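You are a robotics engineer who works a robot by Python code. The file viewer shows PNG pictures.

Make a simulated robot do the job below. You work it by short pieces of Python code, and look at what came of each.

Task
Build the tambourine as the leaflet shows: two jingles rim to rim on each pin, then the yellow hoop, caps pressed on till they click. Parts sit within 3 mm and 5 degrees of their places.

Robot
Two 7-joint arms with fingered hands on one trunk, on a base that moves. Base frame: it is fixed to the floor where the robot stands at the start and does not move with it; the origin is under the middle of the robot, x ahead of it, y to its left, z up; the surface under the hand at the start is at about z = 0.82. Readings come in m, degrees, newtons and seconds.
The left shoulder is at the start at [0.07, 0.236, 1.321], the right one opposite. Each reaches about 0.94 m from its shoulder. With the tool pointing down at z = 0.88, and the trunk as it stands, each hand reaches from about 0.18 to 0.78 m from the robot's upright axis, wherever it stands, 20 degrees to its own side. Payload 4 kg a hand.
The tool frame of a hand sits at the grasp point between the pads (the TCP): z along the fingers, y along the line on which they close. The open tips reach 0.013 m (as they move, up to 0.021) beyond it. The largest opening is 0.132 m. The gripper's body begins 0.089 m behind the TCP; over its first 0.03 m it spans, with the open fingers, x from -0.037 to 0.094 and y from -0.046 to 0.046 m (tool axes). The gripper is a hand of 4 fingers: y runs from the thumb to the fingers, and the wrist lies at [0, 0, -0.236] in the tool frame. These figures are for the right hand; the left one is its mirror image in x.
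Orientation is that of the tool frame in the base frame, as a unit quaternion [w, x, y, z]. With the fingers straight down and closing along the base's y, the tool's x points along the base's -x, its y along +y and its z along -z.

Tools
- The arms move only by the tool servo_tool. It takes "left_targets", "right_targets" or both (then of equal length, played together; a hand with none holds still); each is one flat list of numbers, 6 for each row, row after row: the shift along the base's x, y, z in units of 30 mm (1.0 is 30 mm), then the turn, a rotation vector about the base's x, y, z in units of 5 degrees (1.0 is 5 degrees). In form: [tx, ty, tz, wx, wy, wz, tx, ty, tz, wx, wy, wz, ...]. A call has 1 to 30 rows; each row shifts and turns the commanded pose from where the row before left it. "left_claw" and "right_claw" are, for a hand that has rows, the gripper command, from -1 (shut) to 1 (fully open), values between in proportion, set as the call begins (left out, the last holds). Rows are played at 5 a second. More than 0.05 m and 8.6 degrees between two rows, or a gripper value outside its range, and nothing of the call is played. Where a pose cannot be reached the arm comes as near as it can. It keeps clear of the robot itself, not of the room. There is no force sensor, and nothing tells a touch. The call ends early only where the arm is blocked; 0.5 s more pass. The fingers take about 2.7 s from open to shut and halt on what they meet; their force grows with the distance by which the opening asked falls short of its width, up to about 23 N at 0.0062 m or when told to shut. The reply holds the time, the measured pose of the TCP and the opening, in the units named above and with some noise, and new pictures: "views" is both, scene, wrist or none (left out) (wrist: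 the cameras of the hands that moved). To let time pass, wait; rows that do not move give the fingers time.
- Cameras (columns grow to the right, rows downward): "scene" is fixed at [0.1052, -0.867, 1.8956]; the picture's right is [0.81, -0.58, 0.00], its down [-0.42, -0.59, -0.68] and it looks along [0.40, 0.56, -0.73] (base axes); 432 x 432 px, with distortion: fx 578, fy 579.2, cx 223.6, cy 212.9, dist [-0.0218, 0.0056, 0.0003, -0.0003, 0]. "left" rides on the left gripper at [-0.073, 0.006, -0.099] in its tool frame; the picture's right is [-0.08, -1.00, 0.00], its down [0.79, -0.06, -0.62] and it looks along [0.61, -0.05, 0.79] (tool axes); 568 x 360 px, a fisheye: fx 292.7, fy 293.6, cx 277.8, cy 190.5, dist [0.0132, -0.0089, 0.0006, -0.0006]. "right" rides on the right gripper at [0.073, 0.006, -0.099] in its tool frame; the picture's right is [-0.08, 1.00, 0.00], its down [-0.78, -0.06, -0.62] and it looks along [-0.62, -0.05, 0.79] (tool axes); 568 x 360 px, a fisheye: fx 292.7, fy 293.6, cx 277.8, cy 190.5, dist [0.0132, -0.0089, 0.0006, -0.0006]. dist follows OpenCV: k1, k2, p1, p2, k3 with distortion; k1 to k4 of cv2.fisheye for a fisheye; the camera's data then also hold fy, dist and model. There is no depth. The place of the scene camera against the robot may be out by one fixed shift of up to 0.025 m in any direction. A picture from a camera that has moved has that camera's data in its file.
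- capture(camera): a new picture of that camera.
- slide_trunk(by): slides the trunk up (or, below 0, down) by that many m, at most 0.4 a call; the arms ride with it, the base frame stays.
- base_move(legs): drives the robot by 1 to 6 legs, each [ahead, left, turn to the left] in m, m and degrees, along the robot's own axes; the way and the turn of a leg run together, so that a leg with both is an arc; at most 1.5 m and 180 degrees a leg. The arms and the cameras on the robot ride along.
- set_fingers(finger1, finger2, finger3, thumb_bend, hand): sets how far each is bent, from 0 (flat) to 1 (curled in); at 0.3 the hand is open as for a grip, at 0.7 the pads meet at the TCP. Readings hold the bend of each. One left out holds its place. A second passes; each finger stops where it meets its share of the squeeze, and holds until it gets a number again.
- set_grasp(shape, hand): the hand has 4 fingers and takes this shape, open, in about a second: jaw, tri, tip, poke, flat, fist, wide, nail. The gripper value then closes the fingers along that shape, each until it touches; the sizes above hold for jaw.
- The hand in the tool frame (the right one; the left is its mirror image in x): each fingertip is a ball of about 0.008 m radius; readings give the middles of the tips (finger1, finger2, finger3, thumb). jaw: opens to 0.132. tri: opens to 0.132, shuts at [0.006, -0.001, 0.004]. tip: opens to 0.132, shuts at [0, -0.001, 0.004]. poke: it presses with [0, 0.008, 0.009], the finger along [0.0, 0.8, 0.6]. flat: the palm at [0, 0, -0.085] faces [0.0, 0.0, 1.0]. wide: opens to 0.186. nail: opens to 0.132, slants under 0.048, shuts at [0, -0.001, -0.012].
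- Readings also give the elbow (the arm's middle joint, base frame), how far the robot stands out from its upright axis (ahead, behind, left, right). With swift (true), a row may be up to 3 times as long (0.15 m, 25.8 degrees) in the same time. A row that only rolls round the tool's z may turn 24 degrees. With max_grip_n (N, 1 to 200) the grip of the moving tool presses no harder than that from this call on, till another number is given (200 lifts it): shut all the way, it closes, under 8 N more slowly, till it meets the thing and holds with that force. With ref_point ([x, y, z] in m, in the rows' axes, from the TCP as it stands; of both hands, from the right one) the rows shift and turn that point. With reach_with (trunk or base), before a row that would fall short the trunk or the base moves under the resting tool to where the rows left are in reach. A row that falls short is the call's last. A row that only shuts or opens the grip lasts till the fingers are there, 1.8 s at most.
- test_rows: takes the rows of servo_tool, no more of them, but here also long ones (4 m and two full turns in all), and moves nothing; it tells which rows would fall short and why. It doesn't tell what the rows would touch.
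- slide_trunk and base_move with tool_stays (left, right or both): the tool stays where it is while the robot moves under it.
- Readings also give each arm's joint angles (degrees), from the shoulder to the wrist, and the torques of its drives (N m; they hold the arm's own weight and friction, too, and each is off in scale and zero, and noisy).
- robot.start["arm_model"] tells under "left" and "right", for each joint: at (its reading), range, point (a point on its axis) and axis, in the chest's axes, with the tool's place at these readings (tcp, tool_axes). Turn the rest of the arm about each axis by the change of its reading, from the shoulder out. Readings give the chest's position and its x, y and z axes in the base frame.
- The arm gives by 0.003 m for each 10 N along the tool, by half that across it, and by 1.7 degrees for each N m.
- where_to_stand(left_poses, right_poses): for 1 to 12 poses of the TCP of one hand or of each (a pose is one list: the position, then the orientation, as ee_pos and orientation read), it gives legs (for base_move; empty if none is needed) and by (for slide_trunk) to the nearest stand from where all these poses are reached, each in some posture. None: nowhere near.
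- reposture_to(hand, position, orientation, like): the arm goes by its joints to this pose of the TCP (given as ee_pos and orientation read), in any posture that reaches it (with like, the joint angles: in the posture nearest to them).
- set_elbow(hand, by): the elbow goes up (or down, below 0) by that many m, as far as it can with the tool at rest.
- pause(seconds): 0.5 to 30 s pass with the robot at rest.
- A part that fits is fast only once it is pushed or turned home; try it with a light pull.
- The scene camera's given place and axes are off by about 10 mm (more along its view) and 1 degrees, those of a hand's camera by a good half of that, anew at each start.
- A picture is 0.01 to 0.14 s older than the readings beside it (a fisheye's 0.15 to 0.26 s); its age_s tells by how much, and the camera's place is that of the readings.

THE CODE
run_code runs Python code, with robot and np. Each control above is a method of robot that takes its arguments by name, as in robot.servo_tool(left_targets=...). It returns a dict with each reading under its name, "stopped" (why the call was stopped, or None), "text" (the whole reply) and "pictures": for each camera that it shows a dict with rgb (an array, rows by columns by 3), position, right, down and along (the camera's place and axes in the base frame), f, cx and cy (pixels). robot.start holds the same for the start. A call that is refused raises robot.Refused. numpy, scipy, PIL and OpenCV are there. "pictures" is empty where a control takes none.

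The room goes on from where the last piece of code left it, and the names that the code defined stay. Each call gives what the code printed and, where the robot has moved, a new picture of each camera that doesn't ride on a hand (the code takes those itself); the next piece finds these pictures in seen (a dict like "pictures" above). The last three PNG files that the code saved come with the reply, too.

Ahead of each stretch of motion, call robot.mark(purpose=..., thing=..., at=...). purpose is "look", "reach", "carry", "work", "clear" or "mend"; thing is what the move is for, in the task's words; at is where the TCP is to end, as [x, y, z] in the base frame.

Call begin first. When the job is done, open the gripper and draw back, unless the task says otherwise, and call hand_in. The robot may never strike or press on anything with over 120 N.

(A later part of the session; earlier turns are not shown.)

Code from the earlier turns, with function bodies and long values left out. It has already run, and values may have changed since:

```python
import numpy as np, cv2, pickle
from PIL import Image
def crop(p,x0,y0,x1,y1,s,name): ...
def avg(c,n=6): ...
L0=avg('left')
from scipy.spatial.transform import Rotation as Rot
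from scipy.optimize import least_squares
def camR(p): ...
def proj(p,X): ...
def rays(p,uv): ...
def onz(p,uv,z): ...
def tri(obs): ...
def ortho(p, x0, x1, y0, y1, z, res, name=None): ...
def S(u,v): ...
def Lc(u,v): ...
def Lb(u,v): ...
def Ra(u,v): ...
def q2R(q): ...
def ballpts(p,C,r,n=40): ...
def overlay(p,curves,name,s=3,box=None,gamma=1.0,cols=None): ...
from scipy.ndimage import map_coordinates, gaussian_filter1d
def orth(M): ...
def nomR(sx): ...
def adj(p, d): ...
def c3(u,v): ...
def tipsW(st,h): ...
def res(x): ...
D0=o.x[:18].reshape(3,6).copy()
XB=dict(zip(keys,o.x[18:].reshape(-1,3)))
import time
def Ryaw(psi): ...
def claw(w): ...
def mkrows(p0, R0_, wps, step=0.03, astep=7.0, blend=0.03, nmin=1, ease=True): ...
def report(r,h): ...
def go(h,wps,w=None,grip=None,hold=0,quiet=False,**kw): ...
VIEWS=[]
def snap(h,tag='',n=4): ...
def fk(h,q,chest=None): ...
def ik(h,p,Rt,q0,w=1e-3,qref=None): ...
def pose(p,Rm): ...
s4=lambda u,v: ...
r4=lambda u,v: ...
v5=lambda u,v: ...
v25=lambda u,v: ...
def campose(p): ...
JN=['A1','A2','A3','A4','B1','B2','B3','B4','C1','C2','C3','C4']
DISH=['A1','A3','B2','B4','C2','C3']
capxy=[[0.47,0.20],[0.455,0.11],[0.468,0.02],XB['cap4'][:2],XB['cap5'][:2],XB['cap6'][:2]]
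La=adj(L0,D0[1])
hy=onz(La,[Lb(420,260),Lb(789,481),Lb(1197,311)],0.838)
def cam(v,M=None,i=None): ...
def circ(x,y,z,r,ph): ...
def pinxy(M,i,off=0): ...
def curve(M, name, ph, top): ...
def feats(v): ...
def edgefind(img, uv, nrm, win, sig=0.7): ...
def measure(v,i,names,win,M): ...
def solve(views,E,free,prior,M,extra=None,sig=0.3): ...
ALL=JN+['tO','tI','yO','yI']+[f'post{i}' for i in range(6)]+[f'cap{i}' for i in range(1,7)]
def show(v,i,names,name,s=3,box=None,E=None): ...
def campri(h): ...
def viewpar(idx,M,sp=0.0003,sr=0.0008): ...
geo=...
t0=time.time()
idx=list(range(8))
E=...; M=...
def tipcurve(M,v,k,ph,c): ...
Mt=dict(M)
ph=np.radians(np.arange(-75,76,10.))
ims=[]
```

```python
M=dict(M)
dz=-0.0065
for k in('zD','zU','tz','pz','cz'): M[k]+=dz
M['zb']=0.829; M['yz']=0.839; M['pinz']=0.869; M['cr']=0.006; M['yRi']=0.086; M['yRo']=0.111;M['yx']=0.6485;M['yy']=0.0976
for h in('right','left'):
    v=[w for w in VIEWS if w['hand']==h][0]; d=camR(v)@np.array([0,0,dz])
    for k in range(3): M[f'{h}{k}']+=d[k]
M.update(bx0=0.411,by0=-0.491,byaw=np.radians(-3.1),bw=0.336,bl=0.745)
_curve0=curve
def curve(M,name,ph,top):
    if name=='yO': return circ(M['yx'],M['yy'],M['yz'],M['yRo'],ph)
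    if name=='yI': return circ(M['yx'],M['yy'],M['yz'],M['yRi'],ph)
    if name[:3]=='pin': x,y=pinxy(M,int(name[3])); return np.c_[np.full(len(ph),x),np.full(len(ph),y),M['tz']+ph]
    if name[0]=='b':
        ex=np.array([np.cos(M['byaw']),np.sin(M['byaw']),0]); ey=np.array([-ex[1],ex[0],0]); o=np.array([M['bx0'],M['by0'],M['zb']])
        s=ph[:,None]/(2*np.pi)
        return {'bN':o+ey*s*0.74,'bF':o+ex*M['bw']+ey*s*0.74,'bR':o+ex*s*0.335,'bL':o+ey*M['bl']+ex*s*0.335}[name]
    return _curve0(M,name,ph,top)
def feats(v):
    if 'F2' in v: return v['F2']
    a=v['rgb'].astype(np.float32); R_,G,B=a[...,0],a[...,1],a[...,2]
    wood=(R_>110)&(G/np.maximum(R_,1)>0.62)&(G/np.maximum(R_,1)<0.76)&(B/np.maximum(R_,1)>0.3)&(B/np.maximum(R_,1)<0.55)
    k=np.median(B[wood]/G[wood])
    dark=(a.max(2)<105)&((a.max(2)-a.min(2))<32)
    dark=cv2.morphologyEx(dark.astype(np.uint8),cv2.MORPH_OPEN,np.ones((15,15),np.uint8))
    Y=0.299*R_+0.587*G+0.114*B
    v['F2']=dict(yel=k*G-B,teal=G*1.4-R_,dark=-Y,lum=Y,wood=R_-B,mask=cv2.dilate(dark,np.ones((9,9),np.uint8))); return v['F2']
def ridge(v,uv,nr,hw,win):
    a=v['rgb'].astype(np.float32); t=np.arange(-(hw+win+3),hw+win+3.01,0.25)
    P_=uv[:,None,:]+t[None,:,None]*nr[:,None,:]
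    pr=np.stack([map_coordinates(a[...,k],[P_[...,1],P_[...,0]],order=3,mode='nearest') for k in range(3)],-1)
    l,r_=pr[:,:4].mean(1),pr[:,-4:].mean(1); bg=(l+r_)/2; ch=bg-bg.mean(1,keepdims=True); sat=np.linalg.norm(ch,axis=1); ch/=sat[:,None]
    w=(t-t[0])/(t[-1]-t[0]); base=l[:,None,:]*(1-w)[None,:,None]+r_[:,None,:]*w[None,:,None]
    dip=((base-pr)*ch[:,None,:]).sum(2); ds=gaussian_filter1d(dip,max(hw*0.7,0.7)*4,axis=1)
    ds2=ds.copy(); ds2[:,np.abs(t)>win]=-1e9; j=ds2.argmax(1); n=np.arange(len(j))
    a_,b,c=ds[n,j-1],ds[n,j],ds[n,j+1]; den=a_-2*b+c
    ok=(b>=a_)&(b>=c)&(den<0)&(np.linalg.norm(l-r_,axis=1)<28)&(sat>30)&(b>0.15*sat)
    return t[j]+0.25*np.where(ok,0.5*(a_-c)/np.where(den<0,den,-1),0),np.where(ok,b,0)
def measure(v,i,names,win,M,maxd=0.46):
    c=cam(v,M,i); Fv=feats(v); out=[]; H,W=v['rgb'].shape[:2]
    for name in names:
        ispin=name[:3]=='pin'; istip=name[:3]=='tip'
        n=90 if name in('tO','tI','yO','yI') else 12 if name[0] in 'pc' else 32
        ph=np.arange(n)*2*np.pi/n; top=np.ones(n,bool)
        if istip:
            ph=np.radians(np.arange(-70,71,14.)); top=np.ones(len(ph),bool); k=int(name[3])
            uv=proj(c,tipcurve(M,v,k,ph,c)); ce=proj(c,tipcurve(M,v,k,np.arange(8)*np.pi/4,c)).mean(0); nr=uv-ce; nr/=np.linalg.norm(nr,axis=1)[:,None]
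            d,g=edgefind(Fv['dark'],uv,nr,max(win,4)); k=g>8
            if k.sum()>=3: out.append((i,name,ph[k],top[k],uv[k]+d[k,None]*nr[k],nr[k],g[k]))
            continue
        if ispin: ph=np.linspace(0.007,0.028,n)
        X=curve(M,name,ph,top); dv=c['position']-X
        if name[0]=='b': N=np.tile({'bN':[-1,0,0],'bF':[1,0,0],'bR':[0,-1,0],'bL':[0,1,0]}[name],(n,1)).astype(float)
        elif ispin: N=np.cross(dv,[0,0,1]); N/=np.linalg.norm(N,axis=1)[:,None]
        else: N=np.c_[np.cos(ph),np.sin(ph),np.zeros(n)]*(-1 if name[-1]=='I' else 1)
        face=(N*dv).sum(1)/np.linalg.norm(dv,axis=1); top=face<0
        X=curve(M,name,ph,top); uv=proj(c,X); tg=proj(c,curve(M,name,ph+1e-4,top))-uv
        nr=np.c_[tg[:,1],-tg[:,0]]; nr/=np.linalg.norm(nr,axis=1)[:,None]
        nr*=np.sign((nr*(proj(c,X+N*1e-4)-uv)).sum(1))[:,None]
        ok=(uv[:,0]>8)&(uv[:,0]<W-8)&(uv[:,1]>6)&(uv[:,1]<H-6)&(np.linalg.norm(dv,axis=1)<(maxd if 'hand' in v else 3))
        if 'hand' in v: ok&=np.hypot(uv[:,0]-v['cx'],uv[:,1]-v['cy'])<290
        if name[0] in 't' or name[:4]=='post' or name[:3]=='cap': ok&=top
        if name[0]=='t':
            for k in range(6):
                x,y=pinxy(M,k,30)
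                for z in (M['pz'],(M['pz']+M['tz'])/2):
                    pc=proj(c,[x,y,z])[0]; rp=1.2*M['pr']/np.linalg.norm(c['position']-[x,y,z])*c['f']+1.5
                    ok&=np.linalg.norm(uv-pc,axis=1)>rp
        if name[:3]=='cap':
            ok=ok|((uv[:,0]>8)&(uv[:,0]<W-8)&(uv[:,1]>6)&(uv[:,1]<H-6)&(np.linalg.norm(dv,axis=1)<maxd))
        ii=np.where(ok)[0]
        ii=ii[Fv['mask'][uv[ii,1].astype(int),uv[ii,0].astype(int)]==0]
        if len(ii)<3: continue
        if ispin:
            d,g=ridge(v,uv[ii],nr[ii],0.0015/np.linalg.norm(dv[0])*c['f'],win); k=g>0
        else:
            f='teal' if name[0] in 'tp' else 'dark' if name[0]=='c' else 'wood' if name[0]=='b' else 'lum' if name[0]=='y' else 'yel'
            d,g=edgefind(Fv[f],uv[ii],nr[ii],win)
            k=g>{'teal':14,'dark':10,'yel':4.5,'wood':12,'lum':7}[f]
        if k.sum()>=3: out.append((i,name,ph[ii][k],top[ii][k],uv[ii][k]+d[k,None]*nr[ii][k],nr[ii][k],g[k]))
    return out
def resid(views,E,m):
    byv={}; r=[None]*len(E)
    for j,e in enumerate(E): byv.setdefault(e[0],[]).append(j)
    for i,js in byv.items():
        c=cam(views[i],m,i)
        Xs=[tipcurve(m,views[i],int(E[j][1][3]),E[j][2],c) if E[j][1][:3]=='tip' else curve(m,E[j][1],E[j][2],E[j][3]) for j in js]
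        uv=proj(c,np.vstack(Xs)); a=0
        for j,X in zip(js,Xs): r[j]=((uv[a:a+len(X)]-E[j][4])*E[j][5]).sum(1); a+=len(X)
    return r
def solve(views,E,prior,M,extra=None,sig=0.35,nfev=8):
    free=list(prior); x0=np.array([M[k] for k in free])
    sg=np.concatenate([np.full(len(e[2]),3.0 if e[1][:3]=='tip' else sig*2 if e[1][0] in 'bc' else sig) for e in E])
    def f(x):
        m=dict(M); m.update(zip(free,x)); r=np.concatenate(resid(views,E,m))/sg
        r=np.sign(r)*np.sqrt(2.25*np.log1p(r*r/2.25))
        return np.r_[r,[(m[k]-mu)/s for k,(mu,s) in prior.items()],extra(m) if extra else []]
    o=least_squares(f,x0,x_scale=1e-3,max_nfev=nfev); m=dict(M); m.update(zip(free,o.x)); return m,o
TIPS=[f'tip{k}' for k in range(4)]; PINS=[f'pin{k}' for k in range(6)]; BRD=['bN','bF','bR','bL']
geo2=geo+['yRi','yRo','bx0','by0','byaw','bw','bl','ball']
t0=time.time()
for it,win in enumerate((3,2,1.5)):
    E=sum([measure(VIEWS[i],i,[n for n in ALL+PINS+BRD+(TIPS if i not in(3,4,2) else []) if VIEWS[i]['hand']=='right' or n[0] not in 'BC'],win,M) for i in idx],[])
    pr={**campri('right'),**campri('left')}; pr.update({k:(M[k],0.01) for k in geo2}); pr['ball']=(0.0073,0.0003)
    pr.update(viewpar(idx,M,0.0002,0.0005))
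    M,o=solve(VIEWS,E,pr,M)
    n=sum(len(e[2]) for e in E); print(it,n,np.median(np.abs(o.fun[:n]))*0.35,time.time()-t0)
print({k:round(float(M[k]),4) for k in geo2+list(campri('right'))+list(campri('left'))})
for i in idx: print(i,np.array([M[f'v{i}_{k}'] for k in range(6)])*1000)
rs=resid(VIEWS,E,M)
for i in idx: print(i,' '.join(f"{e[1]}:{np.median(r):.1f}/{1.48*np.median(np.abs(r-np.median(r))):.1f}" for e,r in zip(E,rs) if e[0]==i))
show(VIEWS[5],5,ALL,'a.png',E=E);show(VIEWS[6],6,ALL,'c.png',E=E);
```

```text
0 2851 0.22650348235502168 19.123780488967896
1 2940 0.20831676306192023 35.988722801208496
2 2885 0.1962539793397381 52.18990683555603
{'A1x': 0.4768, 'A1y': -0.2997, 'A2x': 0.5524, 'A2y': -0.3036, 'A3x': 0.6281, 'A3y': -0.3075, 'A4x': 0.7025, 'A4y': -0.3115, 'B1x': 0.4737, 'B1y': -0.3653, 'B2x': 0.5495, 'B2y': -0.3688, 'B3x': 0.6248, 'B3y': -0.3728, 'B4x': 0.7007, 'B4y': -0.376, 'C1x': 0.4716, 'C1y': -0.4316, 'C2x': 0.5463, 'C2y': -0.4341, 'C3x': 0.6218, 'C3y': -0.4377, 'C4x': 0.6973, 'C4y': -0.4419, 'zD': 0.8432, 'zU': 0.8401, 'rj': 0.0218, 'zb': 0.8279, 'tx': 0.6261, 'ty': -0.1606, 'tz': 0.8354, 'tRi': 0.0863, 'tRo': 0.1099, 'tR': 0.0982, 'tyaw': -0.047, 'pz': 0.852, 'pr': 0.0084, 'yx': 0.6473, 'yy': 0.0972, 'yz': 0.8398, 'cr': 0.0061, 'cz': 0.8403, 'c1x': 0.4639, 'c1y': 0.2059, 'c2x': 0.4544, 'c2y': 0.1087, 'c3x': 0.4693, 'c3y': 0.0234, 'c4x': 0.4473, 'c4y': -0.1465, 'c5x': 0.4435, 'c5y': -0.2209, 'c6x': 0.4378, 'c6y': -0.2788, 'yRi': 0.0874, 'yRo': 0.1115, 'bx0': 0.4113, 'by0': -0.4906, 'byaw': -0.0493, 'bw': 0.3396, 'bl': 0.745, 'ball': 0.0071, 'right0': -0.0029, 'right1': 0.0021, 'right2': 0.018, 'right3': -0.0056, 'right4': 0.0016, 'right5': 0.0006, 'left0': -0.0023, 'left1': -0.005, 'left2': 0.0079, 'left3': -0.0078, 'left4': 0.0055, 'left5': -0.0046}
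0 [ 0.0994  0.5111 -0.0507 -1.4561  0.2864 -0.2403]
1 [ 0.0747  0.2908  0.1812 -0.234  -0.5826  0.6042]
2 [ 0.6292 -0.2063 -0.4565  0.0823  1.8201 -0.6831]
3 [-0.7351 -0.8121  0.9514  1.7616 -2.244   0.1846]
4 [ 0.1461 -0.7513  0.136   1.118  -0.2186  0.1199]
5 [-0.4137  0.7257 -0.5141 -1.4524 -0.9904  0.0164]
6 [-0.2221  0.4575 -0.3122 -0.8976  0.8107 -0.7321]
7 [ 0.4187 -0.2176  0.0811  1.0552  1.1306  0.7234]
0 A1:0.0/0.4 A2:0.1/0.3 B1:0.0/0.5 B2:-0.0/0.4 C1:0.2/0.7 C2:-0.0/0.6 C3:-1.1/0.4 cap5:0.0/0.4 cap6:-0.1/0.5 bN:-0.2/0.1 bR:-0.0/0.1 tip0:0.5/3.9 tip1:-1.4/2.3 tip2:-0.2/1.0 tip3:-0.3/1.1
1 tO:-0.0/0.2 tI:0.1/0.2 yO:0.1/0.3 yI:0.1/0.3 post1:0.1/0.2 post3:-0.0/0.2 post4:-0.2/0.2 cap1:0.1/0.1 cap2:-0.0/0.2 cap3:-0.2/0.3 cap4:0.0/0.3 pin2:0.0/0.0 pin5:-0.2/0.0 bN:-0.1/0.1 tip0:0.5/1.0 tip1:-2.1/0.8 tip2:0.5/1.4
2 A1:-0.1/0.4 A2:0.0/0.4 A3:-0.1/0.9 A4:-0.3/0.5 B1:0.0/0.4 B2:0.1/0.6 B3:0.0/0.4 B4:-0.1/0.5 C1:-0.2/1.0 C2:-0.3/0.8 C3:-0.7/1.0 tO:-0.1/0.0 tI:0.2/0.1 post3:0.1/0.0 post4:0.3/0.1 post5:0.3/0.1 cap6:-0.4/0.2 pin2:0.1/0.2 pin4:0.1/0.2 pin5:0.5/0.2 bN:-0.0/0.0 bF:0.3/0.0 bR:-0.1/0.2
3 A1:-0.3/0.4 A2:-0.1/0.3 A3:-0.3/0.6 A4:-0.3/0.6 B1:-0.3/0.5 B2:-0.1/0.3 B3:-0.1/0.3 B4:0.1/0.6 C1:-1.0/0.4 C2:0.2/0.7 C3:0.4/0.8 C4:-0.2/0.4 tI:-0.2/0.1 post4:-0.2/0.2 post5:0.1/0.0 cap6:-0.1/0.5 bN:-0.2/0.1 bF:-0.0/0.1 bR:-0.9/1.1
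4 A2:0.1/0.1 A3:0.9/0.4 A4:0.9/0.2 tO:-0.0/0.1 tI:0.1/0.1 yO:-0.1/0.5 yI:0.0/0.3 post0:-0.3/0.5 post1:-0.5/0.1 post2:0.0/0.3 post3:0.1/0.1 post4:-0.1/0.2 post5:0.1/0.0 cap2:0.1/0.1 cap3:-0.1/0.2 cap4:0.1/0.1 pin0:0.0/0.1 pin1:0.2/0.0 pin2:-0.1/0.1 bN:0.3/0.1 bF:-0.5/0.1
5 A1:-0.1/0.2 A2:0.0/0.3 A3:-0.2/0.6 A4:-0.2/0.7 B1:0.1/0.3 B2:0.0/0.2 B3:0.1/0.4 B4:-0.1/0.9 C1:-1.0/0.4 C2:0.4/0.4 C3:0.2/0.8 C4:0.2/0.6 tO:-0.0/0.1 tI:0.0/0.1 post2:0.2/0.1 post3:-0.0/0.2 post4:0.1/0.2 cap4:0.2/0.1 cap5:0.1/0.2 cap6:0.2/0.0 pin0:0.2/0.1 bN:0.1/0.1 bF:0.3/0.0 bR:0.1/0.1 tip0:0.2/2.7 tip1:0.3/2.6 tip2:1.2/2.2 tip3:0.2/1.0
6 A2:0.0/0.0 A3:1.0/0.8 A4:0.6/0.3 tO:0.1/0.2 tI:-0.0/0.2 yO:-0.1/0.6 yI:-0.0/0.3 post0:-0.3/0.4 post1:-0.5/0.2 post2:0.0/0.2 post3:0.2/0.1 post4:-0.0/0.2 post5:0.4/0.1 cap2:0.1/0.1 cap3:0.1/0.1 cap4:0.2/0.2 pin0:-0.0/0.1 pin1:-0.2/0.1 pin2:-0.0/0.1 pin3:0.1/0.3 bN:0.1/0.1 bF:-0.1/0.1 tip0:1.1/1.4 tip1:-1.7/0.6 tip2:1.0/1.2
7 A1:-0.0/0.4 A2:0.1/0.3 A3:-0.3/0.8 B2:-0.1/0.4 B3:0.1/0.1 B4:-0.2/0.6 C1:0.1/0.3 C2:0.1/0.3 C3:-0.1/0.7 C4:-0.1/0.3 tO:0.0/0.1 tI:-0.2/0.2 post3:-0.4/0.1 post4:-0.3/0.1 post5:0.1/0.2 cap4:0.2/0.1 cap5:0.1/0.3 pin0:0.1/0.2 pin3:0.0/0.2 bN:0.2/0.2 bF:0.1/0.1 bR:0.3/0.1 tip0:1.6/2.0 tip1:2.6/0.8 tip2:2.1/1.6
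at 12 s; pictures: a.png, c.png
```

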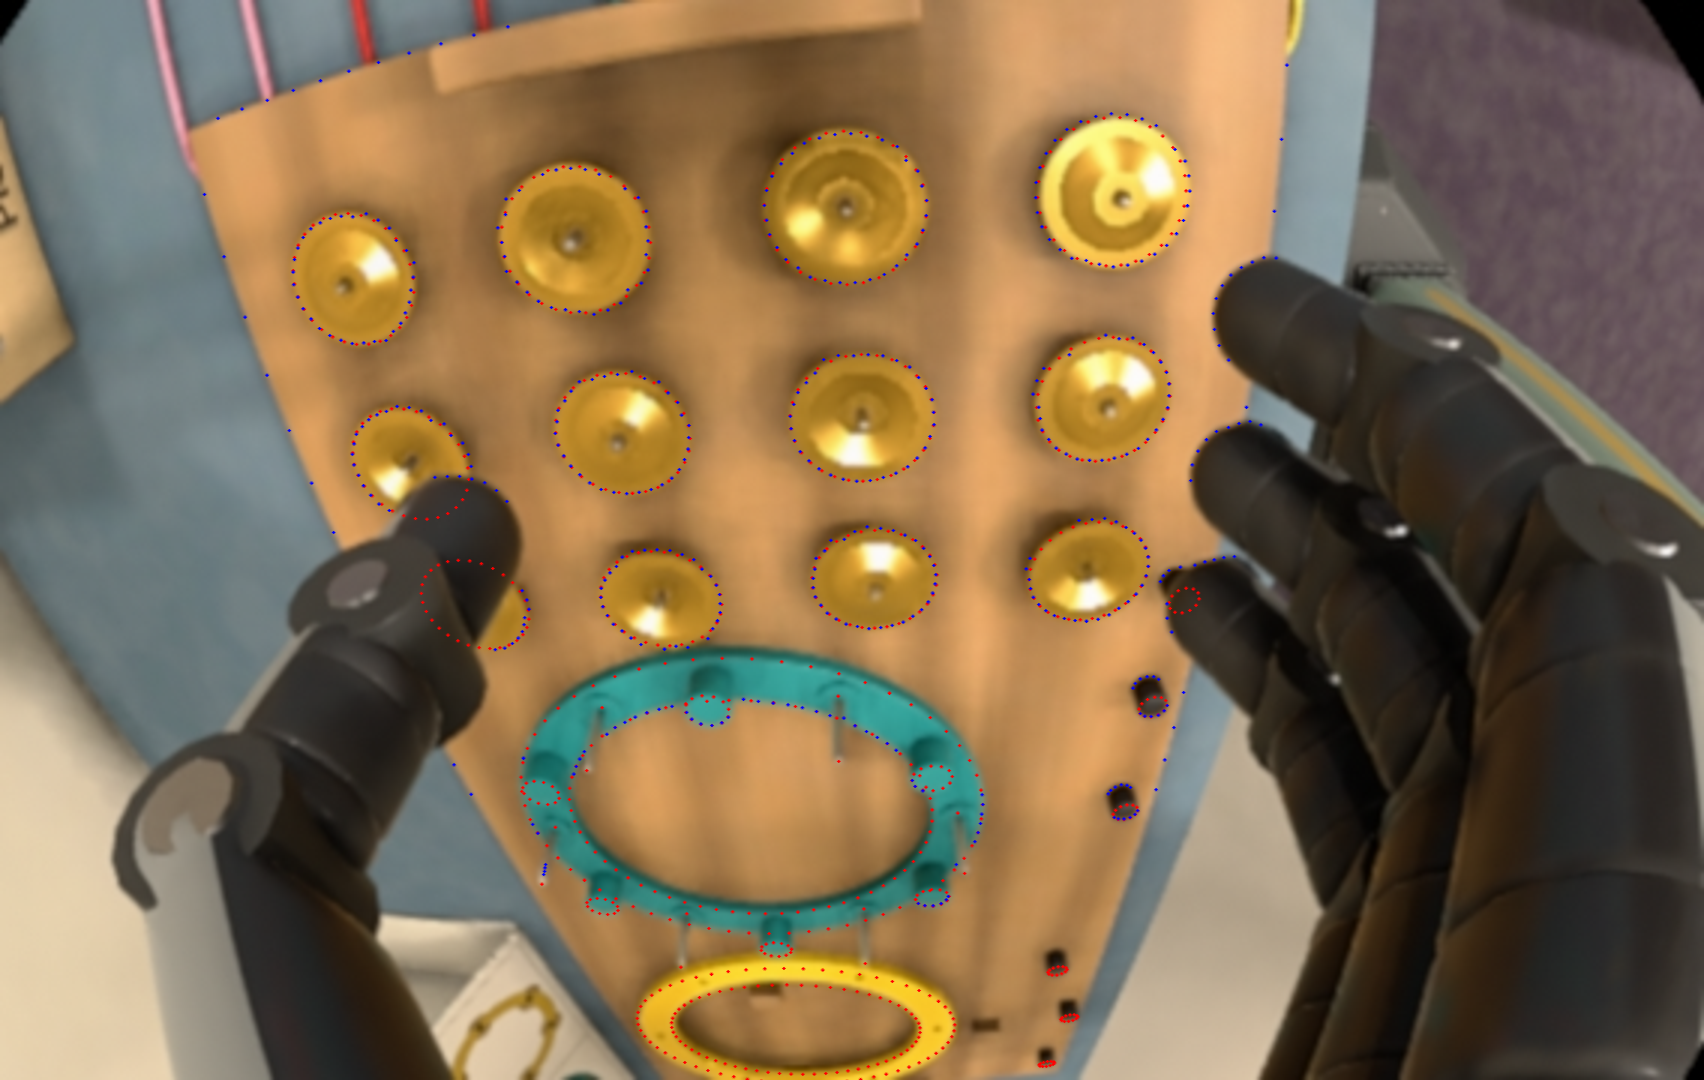

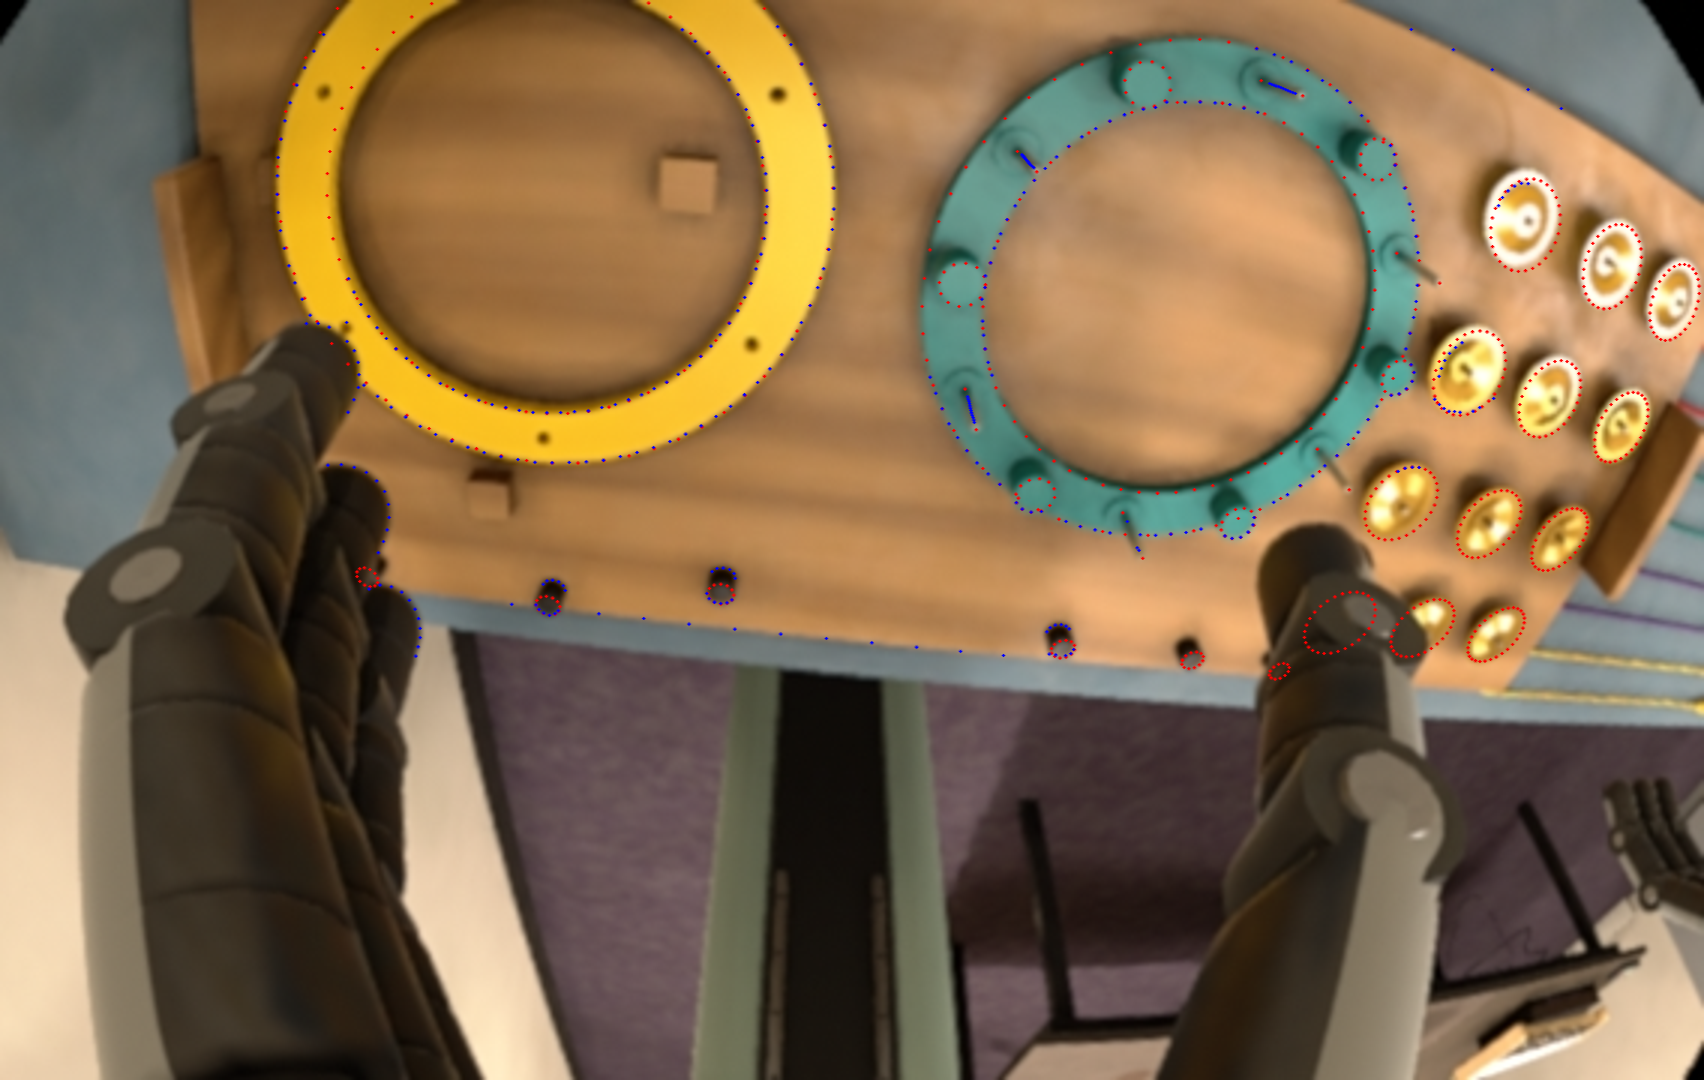

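```python
def tcirc(x,y,z,r,a,b,ph):
    Rm=Rot.from_rotvec([a,b,0]).as_matrix(); return np.array([x,y,z])+np.c_[r*np.cos(ph),r*np.sin(ph),np.zeros(len(ph))]@Rm.T
_curve1=curve
def curve(M,name,ph,top):
    if name in JN: return tcirc(M[name+'x'],M[name+'y'],M['zD'] if name in DISH else M['zU'],M['rj'],M[name+'a'],M[name+'b'],ph)
    if name=='yO': return tcirc(M['yx'],M['yy'],M['yz'],M['yRo'],M['ya'],M['yb'],ph)
    if name=='yI': return tcirc(M['yx'],M['yy'],M['yz'],M['yRi'],M['ya'],M['yb'],ph)
    return _curve1(M,name,ph,top)
for k in JN: M[k+'a']=0;M[k+'b']=0
M['ya']=0.03;M['yb']=0;M['yRi']=0.0863;M['yRo']=0.110
def deps(k,e,views):
    n=e[1]
    if k[0]=='v' and '_' in k: return e[0]==int(k[1:].split('_')[0])
    for h in('right','left','scene'):
        if k.startswith(h): return views[e[0]].get('hand','scene')==h
    if k[:2] in JN: return n==k[:2]
    if k in('zD','zU','rj'): return n in JN
    if k=='zb': return n[0] in 'bc'
    if k=='ball': return n[:3]=='tip'
    if k[0] in 'tp': return n in('tO','tI') or n[0]=='p' or n[:4]=='boss' or n[0]=='J'
    if k[0]=='c' and k[1].isdigit(): return n=='cap'+k[1]
    return n[0]==k[0]
def solve(views,E,prior,M,sig=0.35,nit=5):
    free=list(prior); m=dict(M)
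    sg=[3.0 if e[1][:3]=='tip' else sig*2 if e[1][0] in 'bc' else sig*1.4 if e[1] in JN else sig for e in E]
    off=np.r_[0,np.cumsum([len(e[2]) for e in E])]; sgv=np.repeat(sg,np.diff(off))
    dep={k:[j for j,e in enumerate(E) if deps(k,e,views)] for k in free}
    ps=np.array([prior[k][1] for k in free]); mu=np.array([prior[k][0] for k in free])
    for it in range(nit):
        r0=resid(views,E,m); r=np.concatenate(r0)/sgv
        if it in(0,2):
            J=np.zeros((len(r),len(free)))
            for a,k in enumerate(free):
                if not dep[k]: continue
                m2=dict(m); m2[k]+=1e-5
                for j,r1 in zip(dep[k],resid(views,[E[j] for j in dep[k]],m2)): J[off[j]:off[j+1],a]=(r1-r0[j])/1e-5/sg[j]
        w=1/(1+r*r/2.25); x=np.array([m[k] for k in free])
        H=J.T@(J*w[:,None])+np.diag(1/ps**2); g=J.T@(w*r)+(x-mu)/ps**2
        m.update(zip(free,x-np.linalg.solve(H,g)))
    sd=dict(zip(free,np.sqrt(np.diag(np.linalg.inv(H)))))
    return m,sd,np.median(np.abs(r*sgv))
def bigfit(M,intr=False,wins=(3,1.5),sp=0.0002,sr=0.0005):
    for win in wins:
        E=sum([measure(VIEWS[i],i,[n for n in ALL+PINS+BRD+(TIPS if i not in(3,4,2) else []) if VIEWS[i]['hand']=='right' or n not in JN],win,M) for i in idx],[])
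        pr={**campri('right'),**campri('left')}; pr.update({k:(M[k],0.01) for k in geo2}); pr['ball']=(0.0073,0.0003)
        pr.update({k+a:(0,0.03) for k in JN for a in 'ab'}); pr.update(ya=(0,0.1),yb=(0,0.1))
        pr.update(viewpar(idx,M,sp,sr))
        if intr: pr.update({h+k:(0,s) for h in('right','left') for k,s in(('f',0.005),('cx',0.002),('cy',0.002))})
        M,sd,e=solve(VIEWS,E,pr,M); print(e)
    print({k:(round(float(M[k]),4),round(float(sd[k]),4)) for k in pr if k[0]!='v' and k[:2] not in JN and k[0]!='c'})
    for i in idx: print(i,np.array([M[f'v{i}_{k}'] for k in range(6)])*1000)
    for k in JN: print(k,np.array([M[k+'x'],M[k+'y']]),np.round(np.degrees([M[k+'a'],M[k+'b']]),1),end='; ')
    print(); return M,E
t0=time.time()
M,E=bigfit(M); print(time.time()-t0)
M2,E2=bigfit(dict(M),intr=True,wins=(1.5,))
```

```text
0.20162425430360154
0.1965204829958636
{'right0': (-0.0032, 0.0002), 'right1': (0.0014, 0.0003), 'right2': (0.017, 0.0005), 'right3': (-0.0097, 0.0006), 'right4': (0.0004, 0.0007), 'right5': (0.0011, 0.0009), 'left0': (0.0003, 0.0005), 'left1': (-0.004, 0.0004), 'left2': (0.0057, 0.0006), 'left3': (-0.0059, 0.0011), 'left4': (0.001, 0.0013), 'left5': (-0.0029, 0.0009), 'zD': (0.8431, 0.0005), 'zU': (0.8396, 0.0005), 'rj': (0.0219, 0.0), 'zb': (0.8292, 0.0005), 'tx': (0.6268, 0.0003), 'ty': (-0.1618, 0.0003), 'tz': (0.8372, 0.0005), 'tRi': (0.0861, 0.0001), 'tRo': (0.1098, 0.0001), 'tR': (0.0981, 0.0001), 'tyaw': (-0.0507, 0.0011), 'pz': (0.8538, 0.0005), 'pr': (0.0085, 0.0001), 'yx': (0.6474, 0.0005), 'yy': (0.093, 0.0004), 'yz': (0.8433, 0.0008), 'yRi': (0.0851, 0.0002), 'yRo': (0.1096, 0.0002), 'bx0': (0.4119, 0.0003), 'by0': (-0.491, 0.0003), 'byaw': (-0.0501, 0.0011), 'bw': (0.3396, 0.0004), 'bl': (0.745, 0.01), 'ball': (0.0075, 0.0002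), 'ya': (0.0686, 0.0024), 'yb': (-0.0076, 0.0023)}
0 [ 0.3073  0.3852 -0.0303 -1.0346  0.8324  0.0677]
1 [-0.1458  0.061   0.0921 -0.0945 -0.5969  0.7884]
2 [ 0.6914 -0.0607 -0.2453 -0.4365  1.7451 -0.1498]
3 [-0.7759 -0.6962  0.9052  1.6245 -2.3535  0.6181]
4 [ 0.2905 -0.6238  0.2139  1.0846 -0.2646  0.0558]
5 [-0.4485  0.6312 -0.6906 -1.1004 -1.1542 -0.3159]
6 [-0.1445  0.5603 -0.3025 -1.0003  0.8633 -0.8492]
7 [ 0.2238 -0.2587  0.0717  0.9302  0.9309 -0.2182]
A1 [ 0.4778 -0.2998] [2.6 1.7]; A2 [ 0.5535 -0.3034] [2.7 0.4]; A3 [ 0.6293 -0.3069] [ 3.6 -1.8]; A4 [ 0.705  -0.3106] [ 0.9 -4.3]; B1 [ 0.4745 -0.3657] [3.  2.6]; B2 [ 0.5502 -0.369 ] [ 1.3 -0.8]; B3 [ 0.626  -0.3727] [ 0.8 -1.6]; B4 [ 0.7017 -0.3763] [-0.4 -3.4]; C1 [ 0.4719 -0.4319] [1.4 3.6]; C2 [ 0.5469 -0.4345] [-1.1 -1.9]; C3 [ 0.6223 -0.4383] [-0.7 -4.1]; C4 [ 0.6985 -0.4423] [ 0.6 -2.7]; 
11.327562093734741
0.19923142453134218
{'right0': (-0.0035, 0.0002), 'right1': (0.0011, 0.0003), 'right2': (0.016, 0.0006), 'right3': (-0.0066, 0.0025), 'right4': (-0.0053, 0.003), 'right5': (0.0013, 0.0009), 'left0': (0.0006, 0.0005), 'left1': (-0.0039, 0.0004), 'left2': (0.0049, 0.0008), 'left3': (-0.0021, 0.0031), 'left4': (-0.0008, 0.0036), 'left5': (-0.0037, 0.0012), 'zD': (0.8433, 0.0005), 'zU': (0.8397, 0.0005), 'rj': (0.0219, 0.0), 'zb': (0.8293, 0.0006), 'tx': (0.6269, 0.0003), 'ty': (-0.1622, 0.0003), 'tz': (0.8373, 0.0005), 'tRi': (0.086, 0.0001), 'tRo': (0.1096, 0.0001), 'tR': (0.0979, 0.0001), 'tyaw': (-0.051, 0.0012), 'pz': (0.8539, 0.0005), 'pr': (0.0085, 0.0001), 'yx': (0.6473, 0.0005), 'yy': (0.0923, 0.0005), 'yz': (0.8435, 0.0008), 'yRi': (0.0849, 0.0002), 'yRo': (0.1094, 0.0002), 'bx0': (0.4122, 0.0003), 'by0': (-0.491, 0.0003), 'byaw': (-0.0503, 0.0012), 'bw': (0.339, 0.0005), 'bl': (0.745, 0.01), 'ball':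 (0.0076, 0.0002), 'ya': (0.0705, 0.0035), 'yb': (-0.0056, 0.0033), 'rightf': (0.0039, 0.0011), 'rightcx': (-0.0018, 0.0009), 'rightcy': (-0.0012, 0.0008), 'leftf': (0.0032, 0.0022), 'leftcx': (-0.0008, 0.0012), 'leftcy': (-0.001, 0.0009)}
0 [ 0.3003  0.3538 -0.0587 -0.9291  0.9532  0.0662]
1 [-0.1242  0.0041  0.115  -0.0729 -0.3538  0.6448]
2 [ 0.6515 -0.0304 -0.2343 -0.4347  1.7017 -0.231 ]
3 [-0.8225 -0.6854  0.8197  1.6676 -2.1597  0.2704]
4 [ 0.2808 -0.6005  0.2043  1.0575 -0.3862  0.1114]
5 [-0.4384  0.5901 -0.7293 -1.0427 -1.2471 -0.2196]
6 [-0.1562  0.5939 -0.3162 -0.9883  0.7386 -0.7627]
7 [ 0.307  -0.2274  0.2124  0.7276  0.7428  0.1163]
A1 [ 0.478  -0.2999] [2.5 1.8]; A2 [ 0.5537 -0.3036] [2.7 0.5]; A3 [ 0.6294 -0.307 ] [ 3.4 -1.8]; A4 [ 0.705  -0.3107] [ 0.8 -4.4]; B1 [ 0.4747 -0.3657] [3.1 2.8]; B2 [ 0.5503 -0.3691] [ 1.4 -0.8]; B3 [ 0.6261 -0.3729] [ 0.9 -1.5]; B4 [ 0.7018 -0.3763] [-0.4 -3.4]; C1 [ 0.472 -0.432] [1.5 3.6]; C2 [ 0.547  -0.4346] [-0.9 -1.9]; C3 [ 0.6224 -0.4384] [-0.8 -4.3]; C4 [ 0.6985 -0.4424] [ 0.8 -2.5];
at 12 s; pictures: none, as the robot has not moved
```

```python
for i in range(3):
    r=robot.capture(camera='right'); p=r['pictures']['right']; print(r['text'],r['taken'],p['position'],p['along'],p['age_s'])
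print(VIEWS[7]['position'],VIEWS[7]['along'])
p=avg('right',8)
g=lambda p: cv2.cvtColor(p['rgb'],cv2.COLOR_RGB2GRAY).astype(np.float32)
print(cv2.phaseCorrelate(g(p)[20:150,100:350],g(VIEWS[7])[20:150,100:350]))
pl=avg('left',8)
for q in (VIEWS[4],VIEWS[6],pl): print(q['position'],q['along'],q['right'],proj(cam(dict(q,hand='left')),[M['tx'],M['ty'],0.837]),cv2.phaseCorrelate(g(pl)[10:190,300:480],g(q)[10:190,300:480]))
crop(r['pictures']['right'],220,60,340,170,9,'a.png'); crop(p,220,60,340,170,9,'b.png'); crop(p,150,180,350,360,6,'c.png')
```

```text
taken  [ 0.5355 -0.5092  0.9939] [ 0.0806  0.6116 -0.7871] 0.176
taken  [ 0.5355 -0.5092  0.9939] [ 0.0806  0.6116 -0.7871] 0.176
taken  [ 0.5355 -0.5092  0.9939] [ 0.0806  0.6116 -0.7871] 0.176
[ 0.5355 -0.5092  0.9939] [ 0.0806  0.6116 -0.7871]
((-0.014551831007736382, 0.4987380263784331), 0.9952524585865162)
[ 0.7371 -0.0113  1.1601] [-0.6173 -0.0456 -0.7855] [ 0.0769 -0.997  -0.0025] [[396.2429 105.3602]] ((-1.0064384586351451, 1.2887481494077377), 0.872413010597229)
[ 0.7358 -0.0107  1.1609] [-0.6156 -0.044  -0.7869] [ 0.0745 -0.9972 -0.0025] [[396.959  104.6232]] ((-0.7801752312953738, -0.3546561208642629), 0.9771831279919472)
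[ 0.7355 -0.0114  1.1617] [-0.6158 -0.0467 -0.7866] [ 0.0762 -0.9971 -0.0005] [[395.5262 103.9235]] ((8.324718692165334e-10, 2.842170943040401e-14), 1.000000042298813)
at 12 s; pictures: a.png, b.png, c.png
```

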